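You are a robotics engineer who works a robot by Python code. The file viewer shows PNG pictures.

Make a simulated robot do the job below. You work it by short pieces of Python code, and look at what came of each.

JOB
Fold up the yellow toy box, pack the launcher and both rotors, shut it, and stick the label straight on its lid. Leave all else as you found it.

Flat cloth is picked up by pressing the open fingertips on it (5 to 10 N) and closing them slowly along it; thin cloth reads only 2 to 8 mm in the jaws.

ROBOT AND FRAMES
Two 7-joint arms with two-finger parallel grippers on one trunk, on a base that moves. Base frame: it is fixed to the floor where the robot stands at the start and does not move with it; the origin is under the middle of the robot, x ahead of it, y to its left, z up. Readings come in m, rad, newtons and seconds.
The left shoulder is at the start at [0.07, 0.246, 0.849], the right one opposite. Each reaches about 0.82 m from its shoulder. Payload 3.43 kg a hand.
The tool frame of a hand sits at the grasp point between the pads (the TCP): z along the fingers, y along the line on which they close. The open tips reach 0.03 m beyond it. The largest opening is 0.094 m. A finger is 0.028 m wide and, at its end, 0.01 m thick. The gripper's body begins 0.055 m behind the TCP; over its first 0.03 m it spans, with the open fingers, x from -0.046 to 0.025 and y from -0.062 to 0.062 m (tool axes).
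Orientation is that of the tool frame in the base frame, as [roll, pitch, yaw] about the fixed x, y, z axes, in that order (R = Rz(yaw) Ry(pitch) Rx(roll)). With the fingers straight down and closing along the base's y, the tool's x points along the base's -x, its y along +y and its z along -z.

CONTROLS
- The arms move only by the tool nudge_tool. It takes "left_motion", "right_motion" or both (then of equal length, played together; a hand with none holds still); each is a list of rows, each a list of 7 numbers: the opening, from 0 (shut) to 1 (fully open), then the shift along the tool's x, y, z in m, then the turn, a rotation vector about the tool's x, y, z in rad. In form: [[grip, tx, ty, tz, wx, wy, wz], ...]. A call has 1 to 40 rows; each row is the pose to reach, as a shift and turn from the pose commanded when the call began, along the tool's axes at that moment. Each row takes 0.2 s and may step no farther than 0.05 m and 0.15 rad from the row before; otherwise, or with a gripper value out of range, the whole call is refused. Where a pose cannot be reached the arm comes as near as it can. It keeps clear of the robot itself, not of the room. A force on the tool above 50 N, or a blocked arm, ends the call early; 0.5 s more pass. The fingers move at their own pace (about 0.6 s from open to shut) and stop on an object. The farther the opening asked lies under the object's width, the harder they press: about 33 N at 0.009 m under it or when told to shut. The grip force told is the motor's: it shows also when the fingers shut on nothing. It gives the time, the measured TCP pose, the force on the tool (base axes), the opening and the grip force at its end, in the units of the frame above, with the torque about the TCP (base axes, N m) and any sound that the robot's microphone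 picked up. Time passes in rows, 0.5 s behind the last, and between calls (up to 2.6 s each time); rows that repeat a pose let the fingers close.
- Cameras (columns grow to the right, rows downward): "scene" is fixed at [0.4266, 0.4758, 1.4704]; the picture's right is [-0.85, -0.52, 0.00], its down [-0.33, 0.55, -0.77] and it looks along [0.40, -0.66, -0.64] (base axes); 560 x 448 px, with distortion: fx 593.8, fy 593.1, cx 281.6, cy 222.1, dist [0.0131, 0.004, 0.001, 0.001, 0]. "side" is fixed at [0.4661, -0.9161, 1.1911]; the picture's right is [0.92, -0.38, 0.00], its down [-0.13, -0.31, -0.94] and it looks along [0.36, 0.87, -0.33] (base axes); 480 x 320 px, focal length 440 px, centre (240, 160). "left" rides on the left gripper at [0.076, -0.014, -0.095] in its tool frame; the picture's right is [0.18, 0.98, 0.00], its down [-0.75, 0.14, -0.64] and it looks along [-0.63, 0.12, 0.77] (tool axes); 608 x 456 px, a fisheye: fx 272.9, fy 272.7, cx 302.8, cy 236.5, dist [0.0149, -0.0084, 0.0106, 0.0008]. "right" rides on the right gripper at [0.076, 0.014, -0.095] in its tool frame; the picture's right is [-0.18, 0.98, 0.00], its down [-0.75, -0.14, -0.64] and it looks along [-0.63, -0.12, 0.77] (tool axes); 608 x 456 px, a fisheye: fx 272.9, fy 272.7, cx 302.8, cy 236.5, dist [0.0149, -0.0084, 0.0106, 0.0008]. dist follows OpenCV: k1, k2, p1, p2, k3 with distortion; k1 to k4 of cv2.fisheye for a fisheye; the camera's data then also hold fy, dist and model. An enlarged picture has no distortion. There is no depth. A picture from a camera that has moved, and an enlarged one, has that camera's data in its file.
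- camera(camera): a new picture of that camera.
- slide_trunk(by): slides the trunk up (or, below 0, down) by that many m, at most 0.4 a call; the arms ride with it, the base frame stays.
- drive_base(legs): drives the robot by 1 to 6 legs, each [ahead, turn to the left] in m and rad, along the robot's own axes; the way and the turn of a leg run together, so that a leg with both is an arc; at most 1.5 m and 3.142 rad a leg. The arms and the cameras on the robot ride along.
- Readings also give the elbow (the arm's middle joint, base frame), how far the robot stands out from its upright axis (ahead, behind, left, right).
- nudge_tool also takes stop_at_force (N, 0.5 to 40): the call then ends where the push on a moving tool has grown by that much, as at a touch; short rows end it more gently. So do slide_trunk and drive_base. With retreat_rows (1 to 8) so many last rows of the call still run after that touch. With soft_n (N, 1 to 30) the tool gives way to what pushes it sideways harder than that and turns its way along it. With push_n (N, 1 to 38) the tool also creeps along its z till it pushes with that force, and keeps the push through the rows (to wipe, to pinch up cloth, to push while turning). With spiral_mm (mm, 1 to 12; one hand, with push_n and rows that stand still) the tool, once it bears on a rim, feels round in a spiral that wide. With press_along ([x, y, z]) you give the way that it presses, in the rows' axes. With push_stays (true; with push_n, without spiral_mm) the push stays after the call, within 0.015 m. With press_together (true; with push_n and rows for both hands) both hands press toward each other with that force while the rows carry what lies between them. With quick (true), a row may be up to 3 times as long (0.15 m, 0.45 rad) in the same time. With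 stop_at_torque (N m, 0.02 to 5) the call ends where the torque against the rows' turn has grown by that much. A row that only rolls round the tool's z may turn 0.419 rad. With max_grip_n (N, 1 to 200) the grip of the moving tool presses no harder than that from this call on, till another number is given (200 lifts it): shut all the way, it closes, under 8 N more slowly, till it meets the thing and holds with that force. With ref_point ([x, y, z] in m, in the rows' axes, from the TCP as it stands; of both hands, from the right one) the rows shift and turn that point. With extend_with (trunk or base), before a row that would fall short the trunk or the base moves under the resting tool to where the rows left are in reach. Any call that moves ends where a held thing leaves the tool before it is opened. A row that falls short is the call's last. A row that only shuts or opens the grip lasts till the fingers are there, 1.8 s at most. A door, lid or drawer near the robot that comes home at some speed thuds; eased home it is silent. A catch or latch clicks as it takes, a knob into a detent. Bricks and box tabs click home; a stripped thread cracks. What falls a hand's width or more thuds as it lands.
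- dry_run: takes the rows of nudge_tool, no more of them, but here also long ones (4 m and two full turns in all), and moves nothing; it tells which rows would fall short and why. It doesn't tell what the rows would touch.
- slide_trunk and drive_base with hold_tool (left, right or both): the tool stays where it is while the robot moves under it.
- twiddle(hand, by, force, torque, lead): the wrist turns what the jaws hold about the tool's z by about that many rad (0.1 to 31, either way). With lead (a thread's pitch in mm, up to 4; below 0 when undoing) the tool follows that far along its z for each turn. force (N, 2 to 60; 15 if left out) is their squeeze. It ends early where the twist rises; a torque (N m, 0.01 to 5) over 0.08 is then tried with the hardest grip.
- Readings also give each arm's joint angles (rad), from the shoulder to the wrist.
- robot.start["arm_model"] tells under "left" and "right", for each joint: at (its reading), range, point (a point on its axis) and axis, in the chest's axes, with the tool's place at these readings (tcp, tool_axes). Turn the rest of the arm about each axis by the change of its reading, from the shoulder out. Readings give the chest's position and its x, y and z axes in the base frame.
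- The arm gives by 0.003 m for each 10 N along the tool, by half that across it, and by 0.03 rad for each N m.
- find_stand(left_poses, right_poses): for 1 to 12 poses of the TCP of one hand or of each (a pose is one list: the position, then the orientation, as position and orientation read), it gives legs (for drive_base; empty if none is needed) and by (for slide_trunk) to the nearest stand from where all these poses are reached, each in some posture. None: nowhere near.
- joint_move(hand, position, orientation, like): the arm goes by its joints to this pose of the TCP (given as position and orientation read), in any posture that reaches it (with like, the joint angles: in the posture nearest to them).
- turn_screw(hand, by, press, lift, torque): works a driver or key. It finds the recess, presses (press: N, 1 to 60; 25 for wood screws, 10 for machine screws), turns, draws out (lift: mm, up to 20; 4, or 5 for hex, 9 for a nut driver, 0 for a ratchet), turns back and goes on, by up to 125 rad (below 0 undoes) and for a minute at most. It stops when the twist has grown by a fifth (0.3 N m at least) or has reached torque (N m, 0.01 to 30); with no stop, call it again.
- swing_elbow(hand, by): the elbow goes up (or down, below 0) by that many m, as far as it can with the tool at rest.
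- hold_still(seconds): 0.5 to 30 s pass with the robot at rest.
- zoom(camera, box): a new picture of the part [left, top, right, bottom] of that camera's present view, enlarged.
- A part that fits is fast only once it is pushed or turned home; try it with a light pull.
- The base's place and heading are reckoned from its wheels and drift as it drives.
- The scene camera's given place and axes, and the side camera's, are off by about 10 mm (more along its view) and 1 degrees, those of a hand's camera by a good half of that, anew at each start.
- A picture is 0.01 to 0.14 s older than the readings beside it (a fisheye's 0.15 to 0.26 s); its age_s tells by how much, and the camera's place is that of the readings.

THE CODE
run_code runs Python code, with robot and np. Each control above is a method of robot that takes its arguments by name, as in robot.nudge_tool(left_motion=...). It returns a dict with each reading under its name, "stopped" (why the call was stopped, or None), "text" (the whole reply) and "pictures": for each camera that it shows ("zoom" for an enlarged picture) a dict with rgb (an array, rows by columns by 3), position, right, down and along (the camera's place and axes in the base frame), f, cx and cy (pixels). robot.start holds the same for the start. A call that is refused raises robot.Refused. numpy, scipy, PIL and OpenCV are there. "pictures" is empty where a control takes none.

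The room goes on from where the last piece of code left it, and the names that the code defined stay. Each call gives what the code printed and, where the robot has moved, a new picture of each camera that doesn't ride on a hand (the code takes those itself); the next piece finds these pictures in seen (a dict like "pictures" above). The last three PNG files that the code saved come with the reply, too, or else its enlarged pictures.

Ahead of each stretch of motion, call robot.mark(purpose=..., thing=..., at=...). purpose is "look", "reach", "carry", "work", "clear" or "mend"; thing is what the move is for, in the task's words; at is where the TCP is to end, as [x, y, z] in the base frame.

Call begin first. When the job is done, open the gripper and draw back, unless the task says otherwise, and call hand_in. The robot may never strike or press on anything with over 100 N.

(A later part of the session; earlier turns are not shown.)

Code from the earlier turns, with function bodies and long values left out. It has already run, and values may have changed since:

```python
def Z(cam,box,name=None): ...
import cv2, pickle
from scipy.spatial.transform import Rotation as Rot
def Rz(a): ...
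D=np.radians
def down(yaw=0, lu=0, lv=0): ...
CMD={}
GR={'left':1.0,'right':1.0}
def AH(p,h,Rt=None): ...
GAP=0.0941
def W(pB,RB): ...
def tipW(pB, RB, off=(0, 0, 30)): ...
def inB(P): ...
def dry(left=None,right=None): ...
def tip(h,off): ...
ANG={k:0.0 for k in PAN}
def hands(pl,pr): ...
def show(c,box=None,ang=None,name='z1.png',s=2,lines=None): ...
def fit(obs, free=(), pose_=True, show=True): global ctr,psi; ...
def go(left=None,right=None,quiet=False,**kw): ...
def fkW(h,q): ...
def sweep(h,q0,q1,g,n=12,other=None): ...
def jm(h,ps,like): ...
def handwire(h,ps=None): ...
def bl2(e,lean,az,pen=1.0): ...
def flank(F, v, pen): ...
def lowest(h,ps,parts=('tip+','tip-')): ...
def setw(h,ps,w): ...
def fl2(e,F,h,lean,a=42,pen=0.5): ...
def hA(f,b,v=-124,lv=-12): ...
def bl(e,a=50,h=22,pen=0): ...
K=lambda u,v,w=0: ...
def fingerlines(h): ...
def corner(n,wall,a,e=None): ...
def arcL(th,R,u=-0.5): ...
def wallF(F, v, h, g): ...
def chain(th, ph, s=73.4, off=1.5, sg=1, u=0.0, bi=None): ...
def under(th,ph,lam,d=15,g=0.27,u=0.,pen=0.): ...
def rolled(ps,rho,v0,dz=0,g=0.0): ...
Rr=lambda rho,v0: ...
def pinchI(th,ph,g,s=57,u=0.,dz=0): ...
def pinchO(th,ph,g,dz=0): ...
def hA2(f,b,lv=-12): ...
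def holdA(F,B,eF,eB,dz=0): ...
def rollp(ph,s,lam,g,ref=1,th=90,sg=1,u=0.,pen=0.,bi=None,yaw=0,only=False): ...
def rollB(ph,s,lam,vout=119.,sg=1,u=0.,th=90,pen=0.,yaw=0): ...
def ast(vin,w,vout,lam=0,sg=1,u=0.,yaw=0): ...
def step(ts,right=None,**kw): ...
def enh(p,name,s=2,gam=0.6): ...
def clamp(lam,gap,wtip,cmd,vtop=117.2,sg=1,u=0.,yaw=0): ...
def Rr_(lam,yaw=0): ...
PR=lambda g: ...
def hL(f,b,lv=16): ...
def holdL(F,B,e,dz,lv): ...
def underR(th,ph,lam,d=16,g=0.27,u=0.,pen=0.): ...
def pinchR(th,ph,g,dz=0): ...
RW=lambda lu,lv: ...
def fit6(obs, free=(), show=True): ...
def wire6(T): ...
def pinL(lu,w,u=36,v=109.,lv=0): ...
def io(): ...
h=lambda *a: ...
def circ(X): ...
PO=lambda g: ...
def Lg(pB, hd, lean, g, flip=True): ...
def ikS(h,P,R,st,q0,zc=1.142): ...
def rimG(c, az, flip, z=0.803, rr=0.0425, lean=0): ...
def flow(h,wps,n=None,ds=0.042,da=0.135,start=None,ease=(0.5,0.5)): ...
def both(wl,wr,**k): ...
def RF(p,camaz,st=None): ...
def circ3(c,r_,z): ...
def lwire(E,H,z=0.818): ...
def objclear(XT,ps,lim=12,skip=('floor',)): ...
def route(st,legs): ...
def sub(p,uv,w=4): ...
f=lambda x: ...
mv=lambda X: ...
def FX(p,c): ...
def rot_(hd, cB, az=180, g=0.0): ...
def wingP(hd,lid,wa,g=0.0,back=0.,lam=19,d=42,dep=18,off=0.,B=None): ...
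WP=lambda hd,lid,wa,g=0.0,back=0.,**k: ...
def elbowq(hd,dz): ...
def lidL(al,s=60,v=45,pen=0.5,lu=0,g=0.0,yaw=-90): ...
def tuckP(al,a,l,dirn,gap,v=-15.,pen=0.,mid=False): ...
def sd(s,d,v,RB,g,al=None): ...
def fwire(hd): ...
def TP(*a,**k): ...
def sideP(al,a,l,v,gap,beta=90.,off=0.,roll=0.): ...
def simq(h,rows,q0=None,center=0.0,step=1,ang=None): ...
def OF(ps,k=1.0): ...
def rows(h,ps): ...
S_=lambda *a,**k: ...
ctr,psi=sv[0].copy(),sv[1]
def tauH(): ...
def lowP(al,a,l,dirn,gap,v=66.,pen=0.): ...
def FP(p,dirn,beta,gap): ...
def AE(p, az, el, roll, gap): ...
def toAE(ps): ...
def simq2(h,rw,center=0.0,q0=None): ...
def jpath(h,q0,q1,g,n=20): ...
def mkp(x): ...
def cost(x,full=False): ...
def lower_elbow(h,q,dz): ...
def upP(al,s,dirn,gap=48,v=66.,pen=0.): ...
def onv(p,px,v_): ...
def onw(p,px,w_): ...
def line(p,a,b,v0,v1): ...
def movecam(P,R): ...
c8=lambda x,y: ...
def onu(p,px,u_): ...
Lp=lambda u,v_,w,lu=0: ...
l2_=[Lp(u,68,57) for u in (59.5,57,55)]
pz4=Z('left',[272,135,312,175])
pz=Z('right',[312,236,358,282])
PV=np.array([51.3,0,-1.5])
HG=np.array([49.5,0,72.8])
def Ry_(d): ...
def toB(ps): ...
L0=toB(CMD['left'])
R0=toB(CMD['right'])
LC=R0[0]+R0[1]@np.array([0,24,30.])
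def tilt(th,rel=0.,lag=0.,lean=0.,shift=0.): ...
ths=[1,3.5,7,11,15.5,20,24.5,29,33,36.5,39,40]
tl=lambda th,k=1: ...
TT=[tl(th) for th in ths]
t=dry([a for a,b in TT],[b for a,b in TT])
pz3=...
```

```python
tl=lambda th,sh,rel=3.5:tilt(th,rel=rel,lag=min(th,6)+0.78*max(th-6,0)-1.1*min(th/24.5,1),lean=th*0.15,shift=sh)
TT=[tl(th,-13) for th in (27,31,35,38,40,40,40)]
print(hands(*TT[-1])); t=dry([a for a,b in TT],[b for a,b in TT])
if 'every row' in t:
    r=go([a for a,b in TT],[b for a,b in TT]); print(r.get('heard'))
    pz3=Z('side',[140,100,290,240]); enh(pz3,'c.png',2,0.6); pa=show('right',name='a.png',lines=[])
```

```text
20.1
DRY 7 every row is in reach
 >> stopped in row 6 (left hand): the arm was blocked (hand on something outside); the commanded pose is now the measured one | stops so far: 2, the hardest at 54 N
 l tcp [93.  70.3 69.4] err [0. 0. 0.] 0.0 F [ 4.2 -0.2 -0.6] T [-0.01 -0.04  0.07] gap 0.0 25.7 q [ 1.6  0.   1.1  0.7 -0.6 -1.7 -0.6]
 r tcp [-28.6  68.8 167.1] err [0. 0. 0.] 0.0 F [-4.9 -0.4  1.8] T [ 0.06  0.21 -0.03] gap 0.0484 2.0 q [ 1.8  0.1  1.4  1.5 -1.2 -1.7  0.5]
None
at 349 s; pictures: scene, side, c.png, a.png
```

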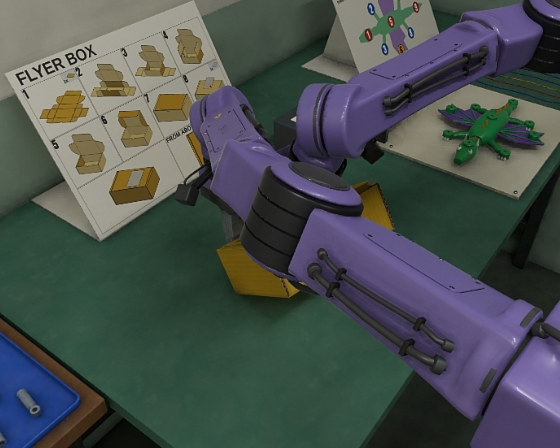

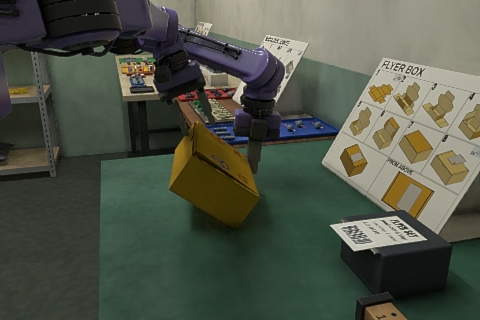

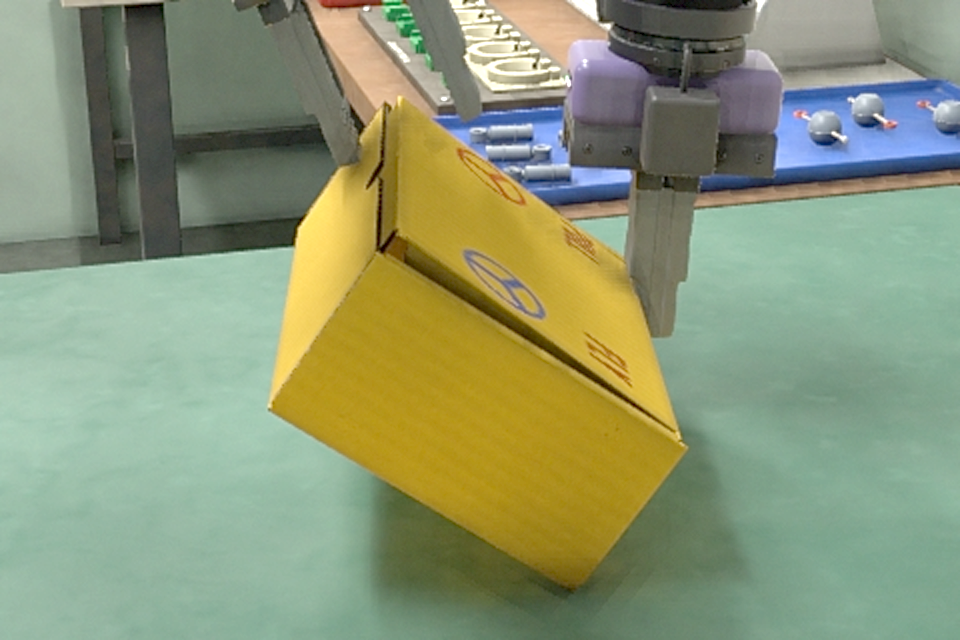

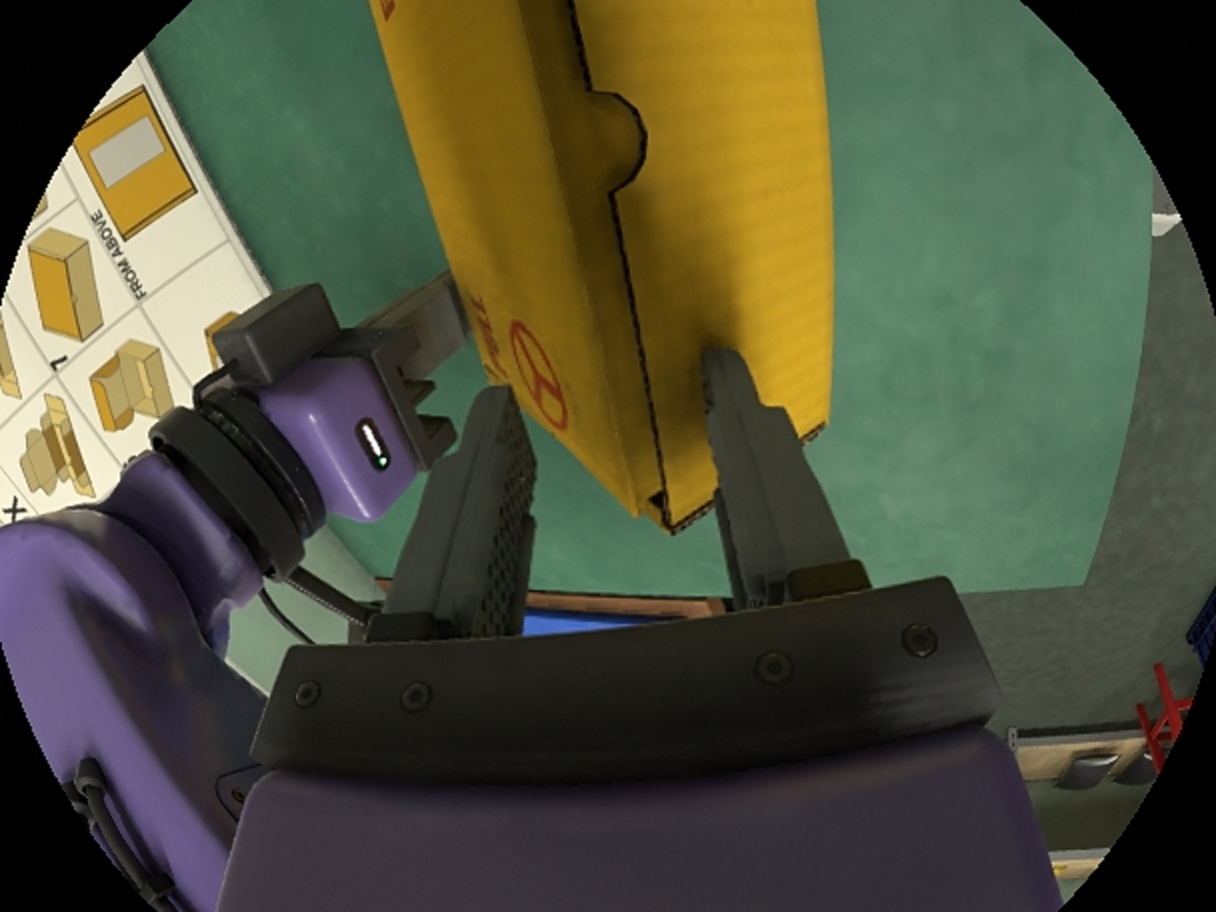

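```python
a,b=TT[-1]; print((inB(a[0])-inB(CMD['left'][0])).round(1),(inB(b[0])-inB(CMD['right'][0])).round(1))
tl2=lambda th,rel:tilt(th,rel=rel,lag=7+0.625*max(th,0),lean=max(th,0)*0.15,shift=-13)
TD=[tl2(th,6.5) for th in (39.5,37,33,28.5,24,19.5,15,10.5,6.5,3.5,1.2,-0.3)]
for a,b in (TD[0],TD[-1]): print(inB(a[0]).round(1),inB(b[0]).round(1),toAE(b),'upper tip',(inB(b[0])+Rz(psi).T@b[1]@[0,-24,30]).round(1))
t=dry([a for a,b in TD],[b for a,b in TD])
if 'every row' in t:
    robot.mark(purpose="mend",thing="yellow toy box: set it flat again",at=TD[-1][1][0].tolist())
    r=go([a for a,b in TD],[b for a,b in TD]); print(r.get('heard'))
    pz3=Z('side',[140,120,270,245]); enh(pz3,'c.png',2,0.6); pz3a=FX(pz3,'side'); pa=show('right',name='a.png',lines=[]); pl_=show('left',name='b.png',lines=[])
```

```text
[ 2.1 -2.3  0.4] [13.  -0.7  0.2]
[97.6 68.  69.9] [-17.2  68.  166.8] (array([ -5.,  68., 139.]), 0, 67, 0) upper tip [ 16.6  68.  148.6]
[48.1 68.  87. ] [-96.   68.   95.7] (array([-77.,  68.,  72.]), 0, 52, 0) upper tip [-58.6  68.   86.9]
DRY 12 left hand would fall short: row 1 (row 1: the arm would meet the other arm; short by 0.004 m and 0.017 rad; the last pose is in reach with the trunk moved by -0.05 m; with extend_with the robot looks for a place from which the rows are in reach)
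at 349 s; pictures: scene, side
```

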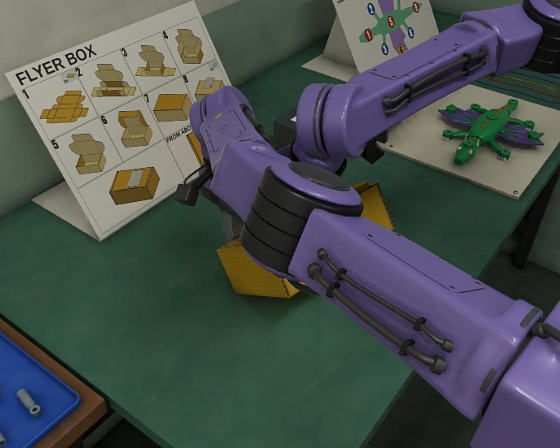

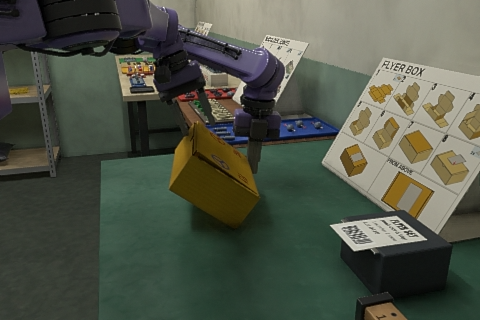

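```python
tl2=lambda th:tilt(th,rel=8.5,lag=7+0.65*max(th,0),lean=max(th,0)*0.15,shift=-13-7*np.clip((th-15)/24,0,1))
TD=[tl2(th) for th in (39,36.5,33,28.5,24,19.5,15,10.5,6.5,3.5,1.2,-0.3)]
for a,b in (TD[0],TD[-1]): print(inB(a[0]).round(1),inB(b[0]).round(1),toAE(b),'upper tip',(inB(b[0])+Rz(psi).T@b[1]@[0,-24,30]).round(1))
t=dry([a for a,b in TD],[b for a,b in TD])
if 'every row' in t:
    robot.mark(purpose="mend",thing="yellow toy box: set it flat again",at=TD[-1][1][0].tolist())
    r=go([a for a,b in TD],[b for a,b in TD]); print(r.get('heard'))
    pz3=Z('side',[140,120,270,245]); enh(pz3,'c.png',2,0.6); pz3a=FX(pz3,'side'); pa=show('right',name='a.png',lines=[]); pl_=show('left',name='b.png',lines=[])
```

```text
[92.  68.  70.1] [-26.1  68.  166.4] (array([-14.,  68., 139.]), 0, 66, 0) upper tip [  8.1  68.  148.9]
[50.1 68.  87. ] [-96.   68.   95.7] (array([-77.,  68.,  72.]), 0, 52, 0) upper tip [-58.6  68.   86.9]
DRY 12 every row is in reach
 >> None | stops so far: 2, the hardest at 54 N
 l tcp [53.6 67.5 89.1] err [ 3.5 -0.5  2.1] 0.008 F [11.4  0.4 -0.1] T [-0.09 -0.33 -0.01] gap 0.0 25.5 q [ 1.8  0.2  1.   1.2 -0.8 -1.4 -0.4]
 r tcp [-98.8  67.8  94.8] err [-2.8 -0.2 -0.9] 0.008 F [-9.5 -0.6  4.3] T [-0.05  0.43  0.  ] gap 0.0486 2.8 q [ 1.8 -0.1  1.2  1.8 -1.6 -1.6  1. ]
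None
at 352 s; pictures: scene, side, c.png, a.png, b.png
```

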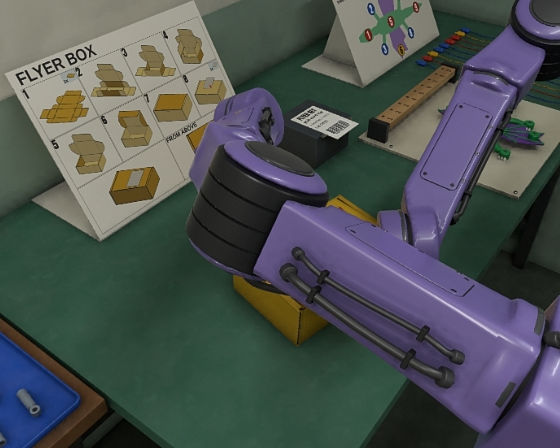

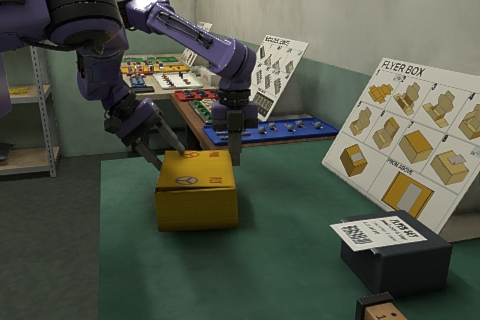

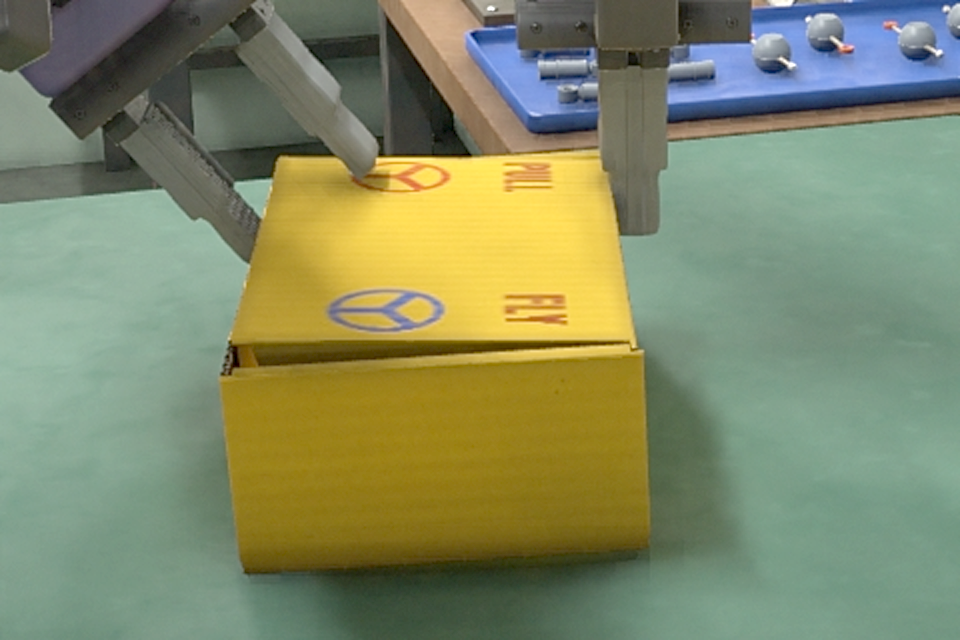

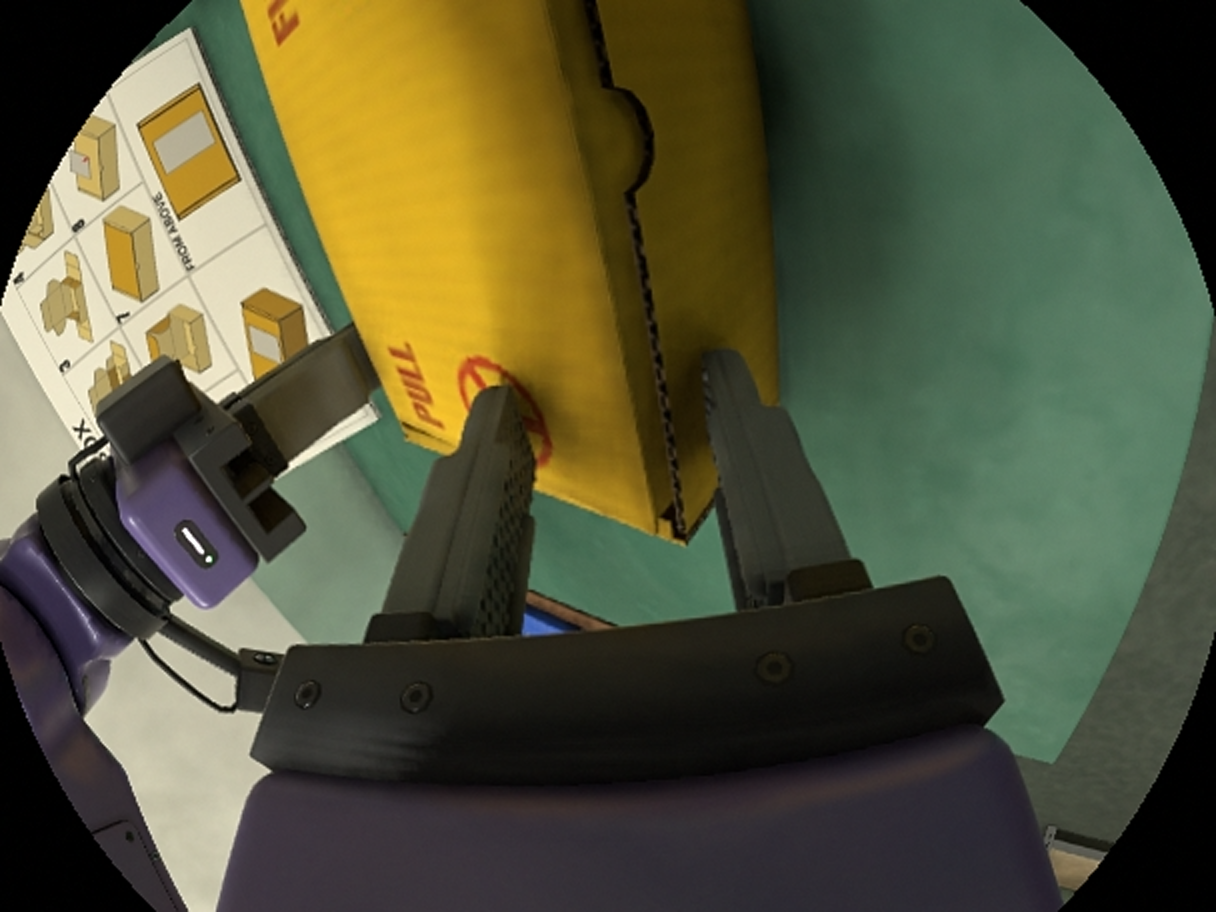

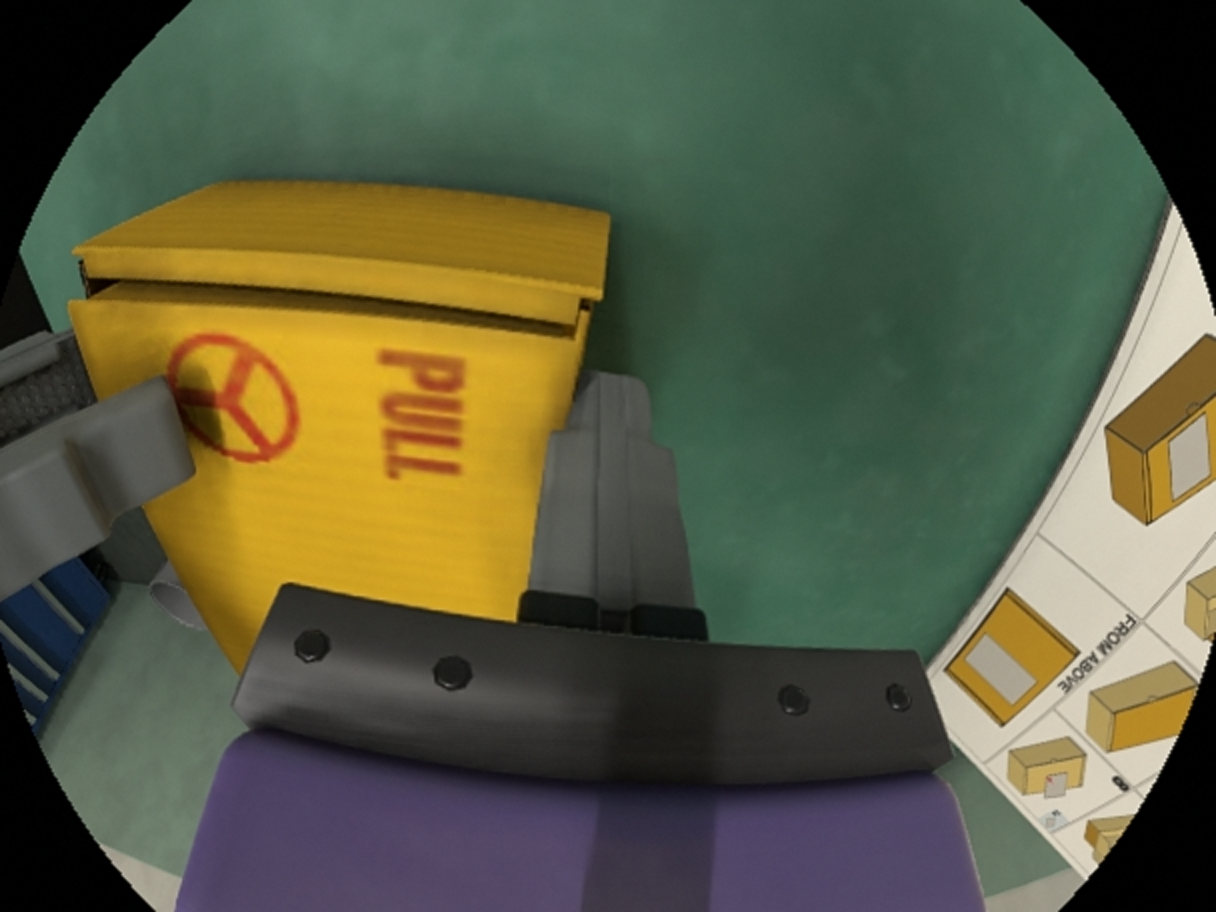

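```python
def upT(p,dirn,gap=48): return (*tipW(p,down(90,-(dirn-90),0),(0,-gap/2,30)),gap/GAP/1000)
rr=[upT((-63,68,87),126),upT((-69,68,86),123),upT((-72,68,83),121),upT((-73,68,79),120),upT((-73,68,75),120),upT((-73,68,72),120),upT((-73,68,70),120)]
ll=[Lp(54,68,58),Lp(61,68,61),Lp(66,68,68),Lp(68,68,78),Lp(68,68,88),Lp(67,68,95),Lp(66,68,98)]
t=dry(ll,rr)
if 'every row' in t:
    robot.mark(purpose="work",thing="yellow toy box: shut the lid",at=rr[-2][0].tolist())
    r=go(ll,rr); print(r.get('heard'),tip('right',(0,-24,30)))
    pz3=Z('side',[140,120,270,245]); enh(pz3,'c.png',2,0.6); pz3a=FX(pz3,'side'); pa=show('right',name='a.png',lines=[]); pl_=show('left',name='b.png',lines=[])
```

```text
DRY 7 every row is in reach
 >> None | stops so far: 2, the hardest at 54 N
 l tcp [ 68.2  68.4 127.8] err [ 2.2  0.4 -0.2] 0.008 F [0.4 0.3 0.1] T [ 0.01  0.   -0.03] gap 0.0 26.0 q [ 1.8  0.2  1.1  1.1 -0.7 -1.6 -0.4]
 r tcp [-107.5   68.6   84.9] err [1.3 0.6 0.9] 0.021 F [0.4 0.4 5.4] T [-0.03 -0.17  0.06] gap 0.0483 1.6 q [ 1.7 -0.   1.2  1.8 -1.5 -1.6  0.9]
None [-71.4594  68.8002  71.6377]
at 354 s; pictures: scene, side, c.png, a.png, b.png
```

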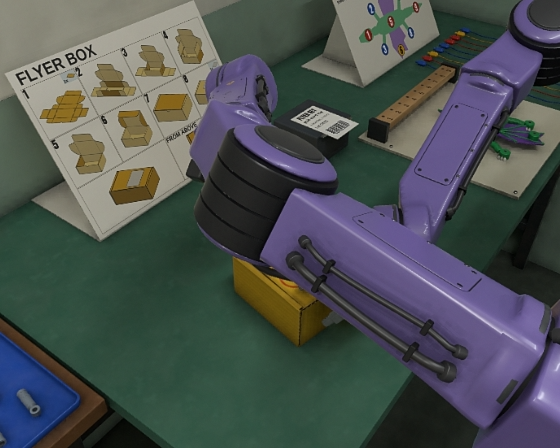

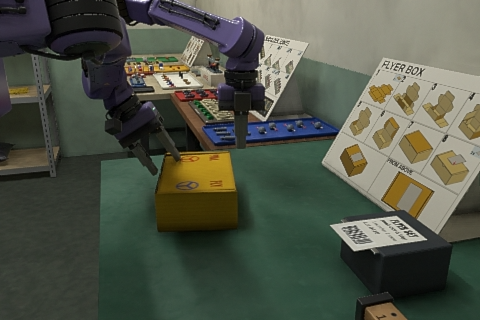

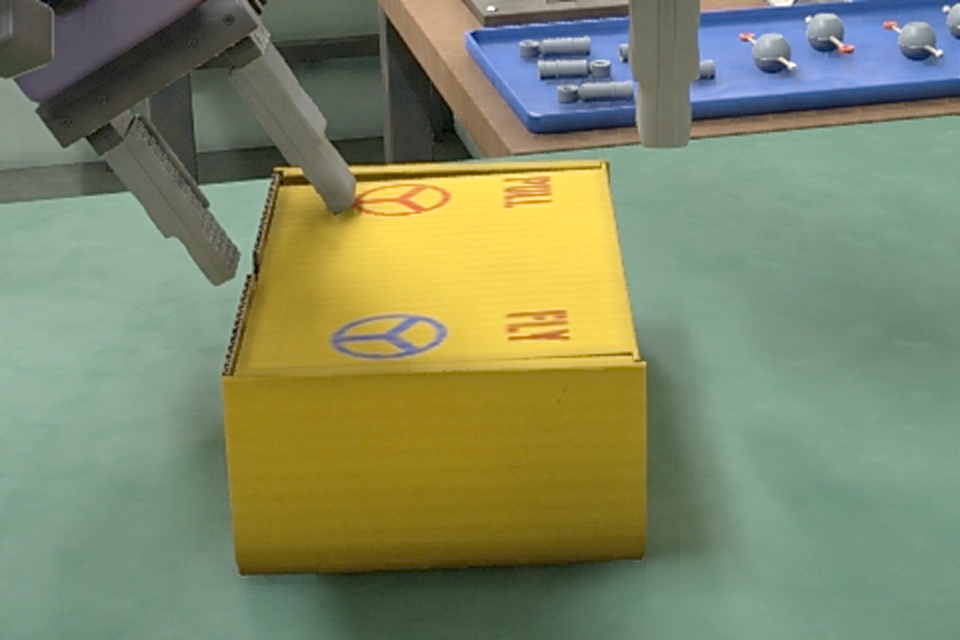

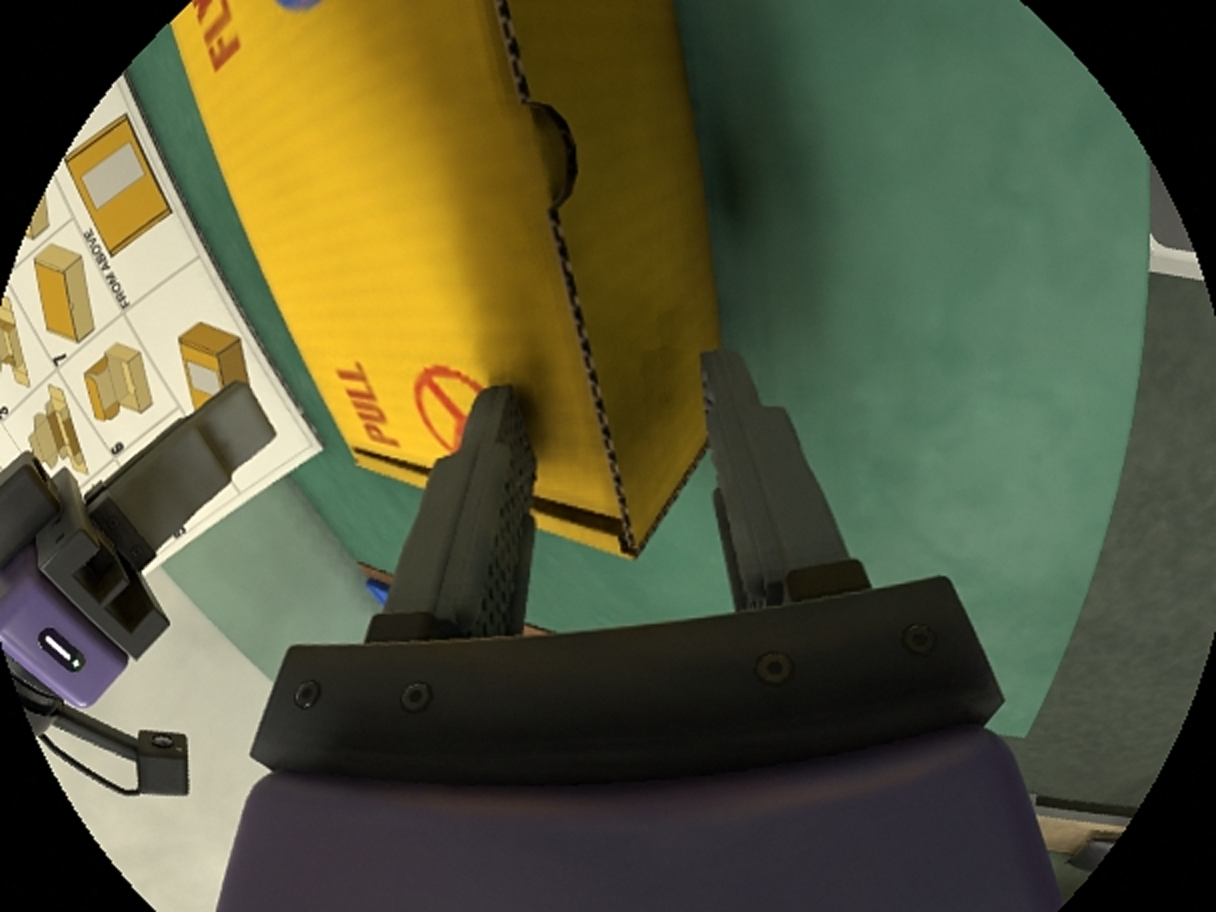

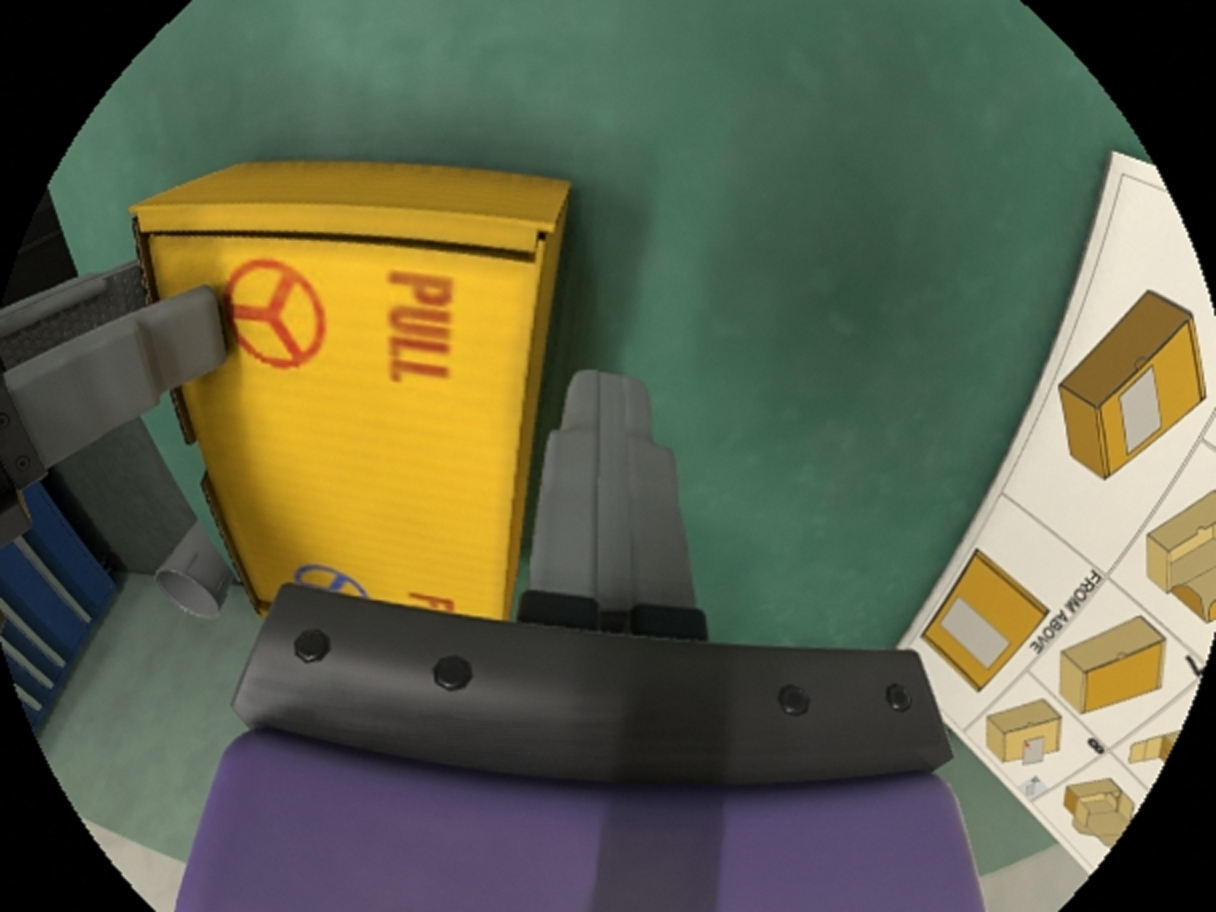

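```python
zc=Z('side',[372,160,442,225]); enh(zc,'a.png',2,0.8)
zl_=Z('side',[320,195,455,300]); enh(zl_,'b.png',2,0.8); zla=FX(zl_,'side')
zc2=Z('left',[450,255,608,385]); enh(zc2,'c.png',2,0.8)
```

```text
at 354 s; pictures: a.png, b.png, c.png
```

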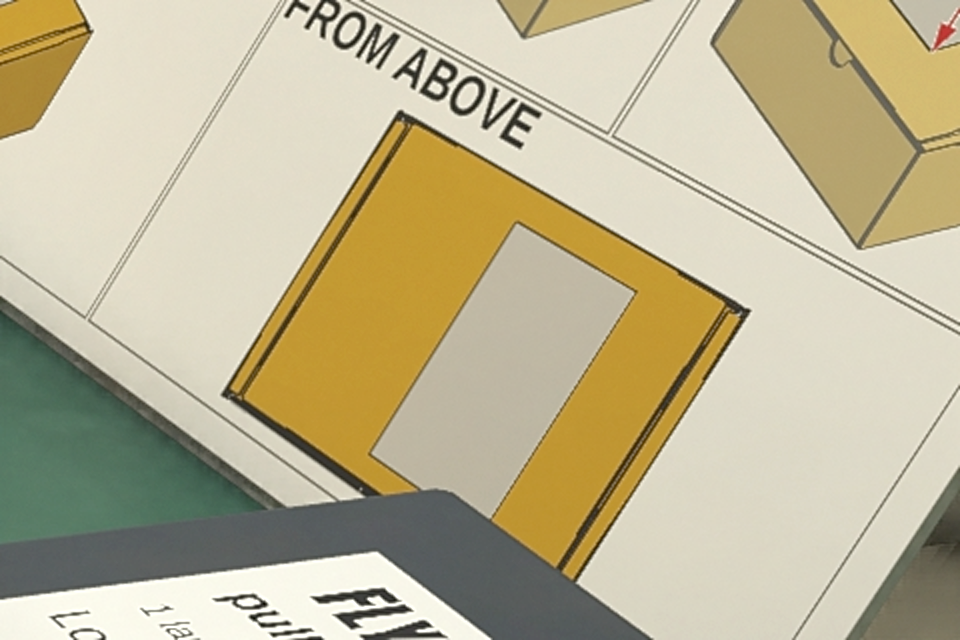

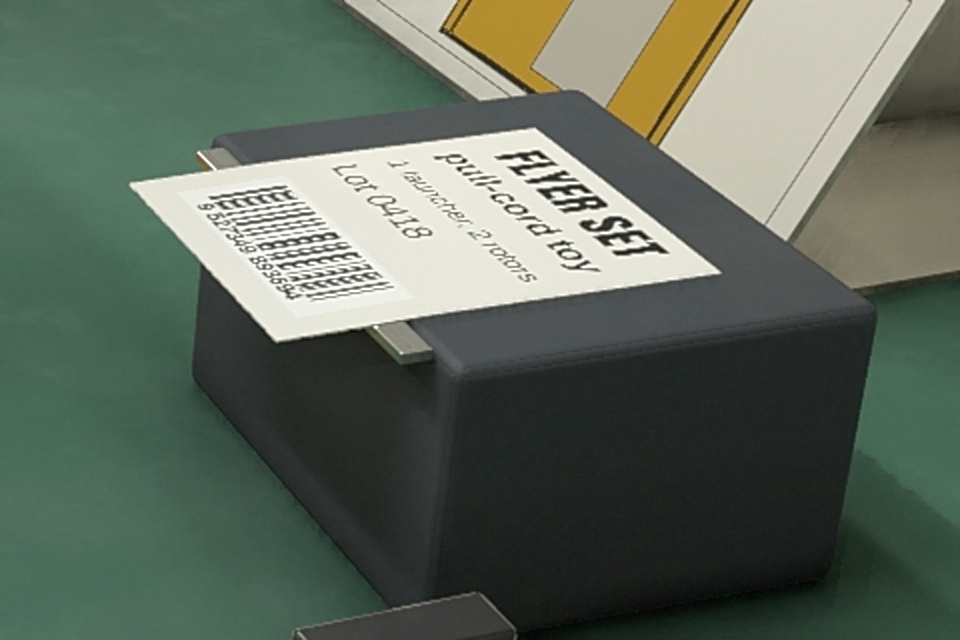

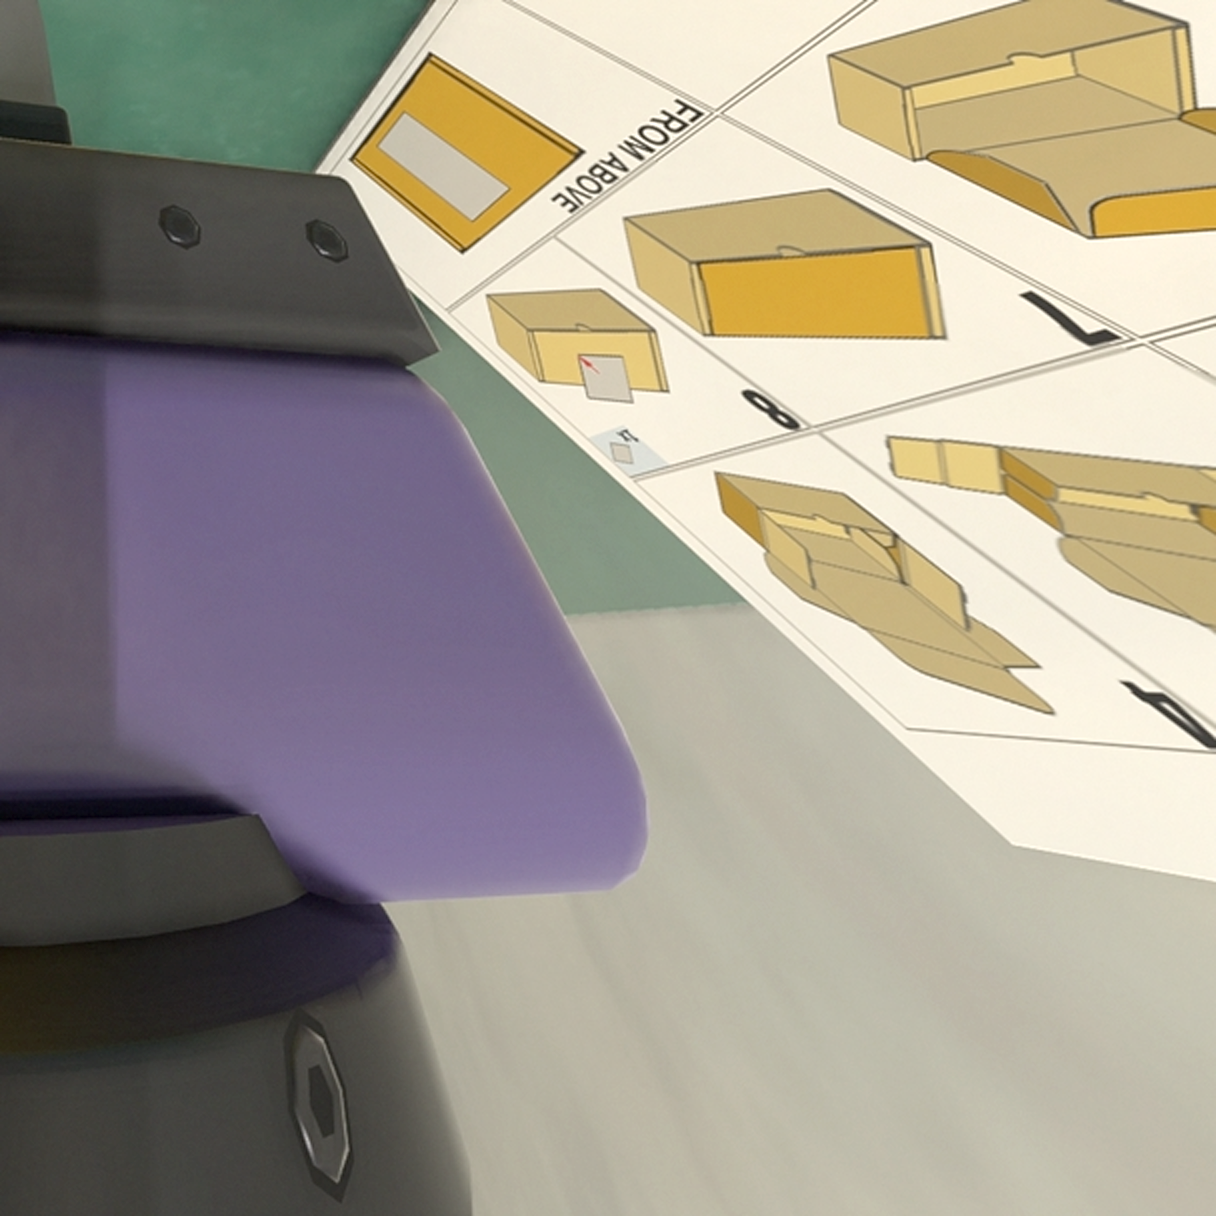

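```python
zc2=Z('left',[458,270,530,348]); enh(zc2,'c.png',2,0.9)
im=zc2['rgb'].astype(float); 
yel=((im[...,0]-im[...,2])>70)|(im.sum(2)<330); 
from scipy import ndimage as ndi
lab,n=ndi.label(ndi.binary_fill_holes(yel&~((im[...,1]>im[...,0]+10)))); k=lab[304,304]; M=(lab==k).astype(np.uint8)
def quad(M):
    c=max(cv2.findContours(M,cv2.RETR_EXTERNAL,cv2.CHAIN_APPROX_NONE)[0],key=cv2.contourArea)[:,0].astype(float)
    ap=cv2.approxPolyDP(c.astype(np.float32),12,True)[:,0]; Ls=[]
    for a,b in zip(ap,np.roll(ap,-1,0)):
        d=(b-a)/np.linalg.norm(b-a); s=(c-a)@d/np.linalg.norm(b-a); e=np.abs((c-a)@[-d[1],d[0]]); P=c[(s>0.12)&(s<0.88)&(e<8)]
        vx,vy,x0,y0=cv2.fitLine(P.astype(np.float32),cv2.DIST_HUBER,0,0.01,0.01).ravel(); Ls.append(np.cross([x0,y0,1],[x0+vx,y0+vy,1]))
    return np.array([(lambda x:x[:2]/x[2])(np.cross(a,b)) for a,b in zip(np.roll(Ls,1,0),Ls)])
Qb=quad(M); print(Qb.round(1))
g=(M>0)&~yel; lab,n=ndi.label(g); k=np.argmax(np.bincount(lab.ravel())[1:])+1; Ql=quad(ndi.binary_dilation(lab==k).astype(np.uint8)); print(Ql.round(1))
```

```text
[[191.9  82.2]
 [ 33.1 293.8]
 [256.2 479.4]
 [499.3 278.3]]
[[ 89.8 267.8]
 [275.  414.1]
 [348.6 349.6]
 [142.8 200.5]]
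at 354 s; pictures: c.png
```

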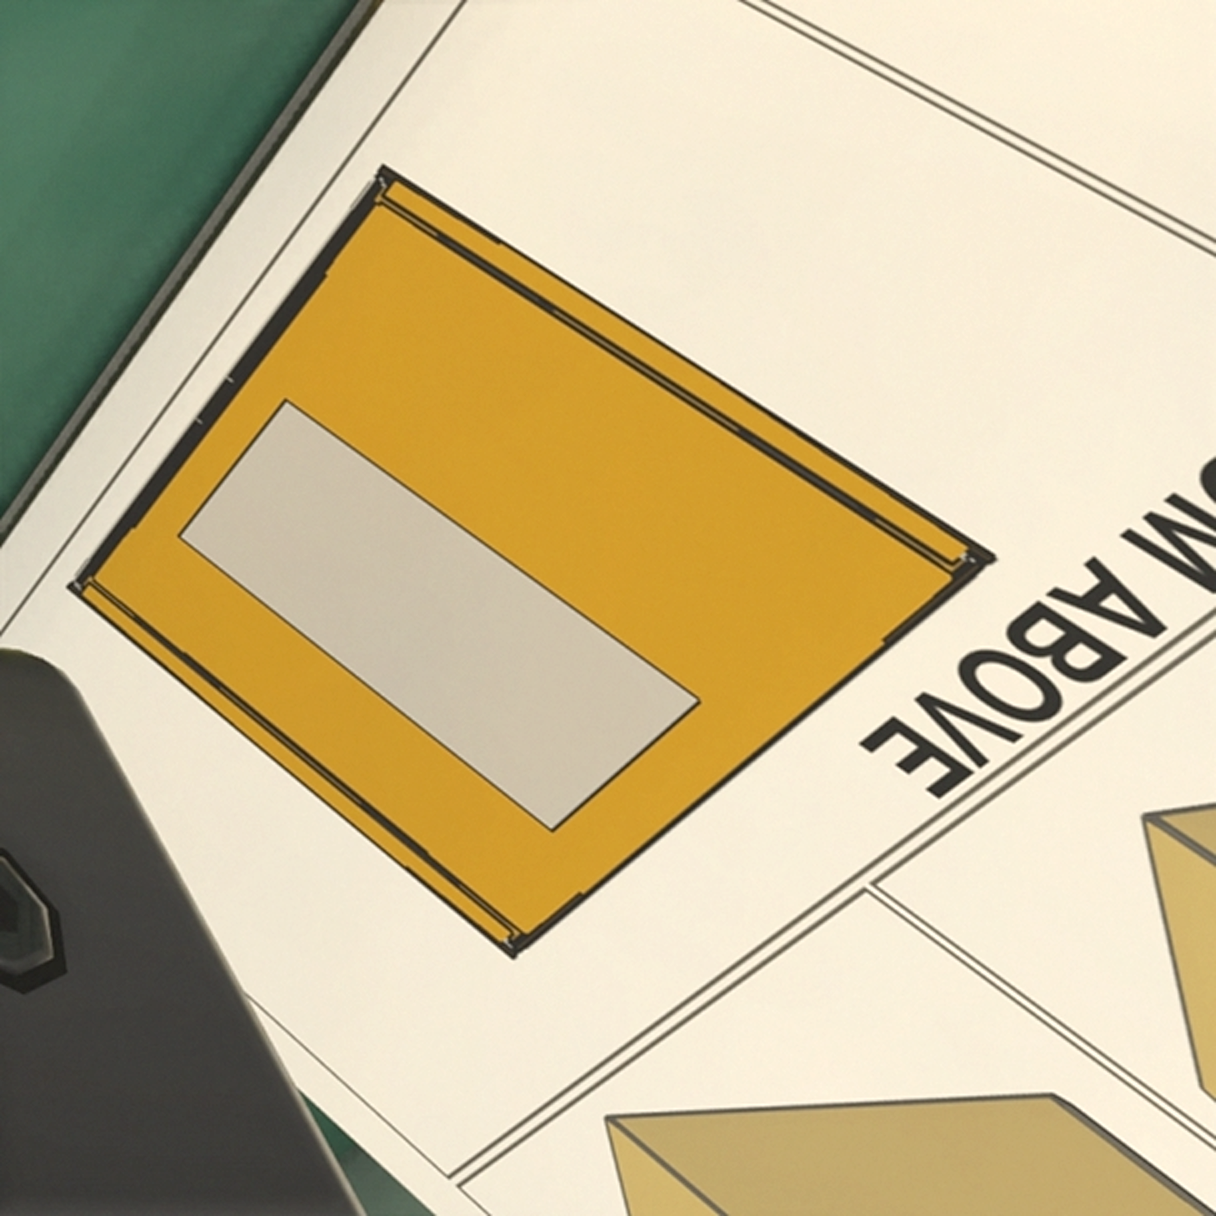

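```python
Hm=cv2.getPerspectiveTransform(Qb.astype(np.float32),np.float32([(-74.8,113.8),(-74.8,-113.8),(74.8,-113.8),(74.8,113.8)]))
Q=cv2.perspectiveTransform(Ql[None].astype(np.float32),Hm)[0]; print(Q.round(1),Q.mean(0).round(1))
AL=-1.3; ANG.update(B=91,lid=180-91-AL,tuck=88,F=91.5)
obs=[(pl_,'oL',(-73,186,-3),(130,209)),(pl_,'oL',(73,186,-3),(560,229)),(pl_,'oL',(73,112,-3),(571,184)),(pl_,'oL',(-73,112,-3),(243,164)),
(pz3a,'oR',(-73,-186,-3),(222,377)),(pz3a,'oR',(73,-186,-3),(646,364)),(pz3a,'oR',(-73,-112,-3),(238,573)),(pz3a,'oR',(73,-112,-3),(645,556)),(pz3a,'oL',(-73,186,-3),(273,167)),(pz3a,'oL',(73,186,-3),(608,160)),
(pa,'oL',(-73,186,-3),(636,557)),(pa,'oL',(73,186,-3),(355,464))]
fit(obs); print(ctr,np.degrees(psi))
show('left',name='a.png'); show('right',name='b.png'); show('side',[140,120,270,245],name='c.png');
```

```text
[[-58.3 -58.2]
 [ 57.7 -58.4]
 [ 57.8  17.7]
 [-58.3  17.7]] [ -0.3 -20.3]
shift [-27.5  -3.6   0. ] turn 0.24 {} res(mm) [ 1.6 -0.9 -2.  -1.2  1.  -0.8  2.2 -1.   0.2  4.7  0.7  5.3 -0.9  2.7  1.1  4.1  3.   2.7  2.4  2.7  2.6  3.8  3.2  1.3]
[ 0.7046 -0.1407  0.8028] -18.72252797880992
at 354 s; pictures: a.png, b.png, c.png
```

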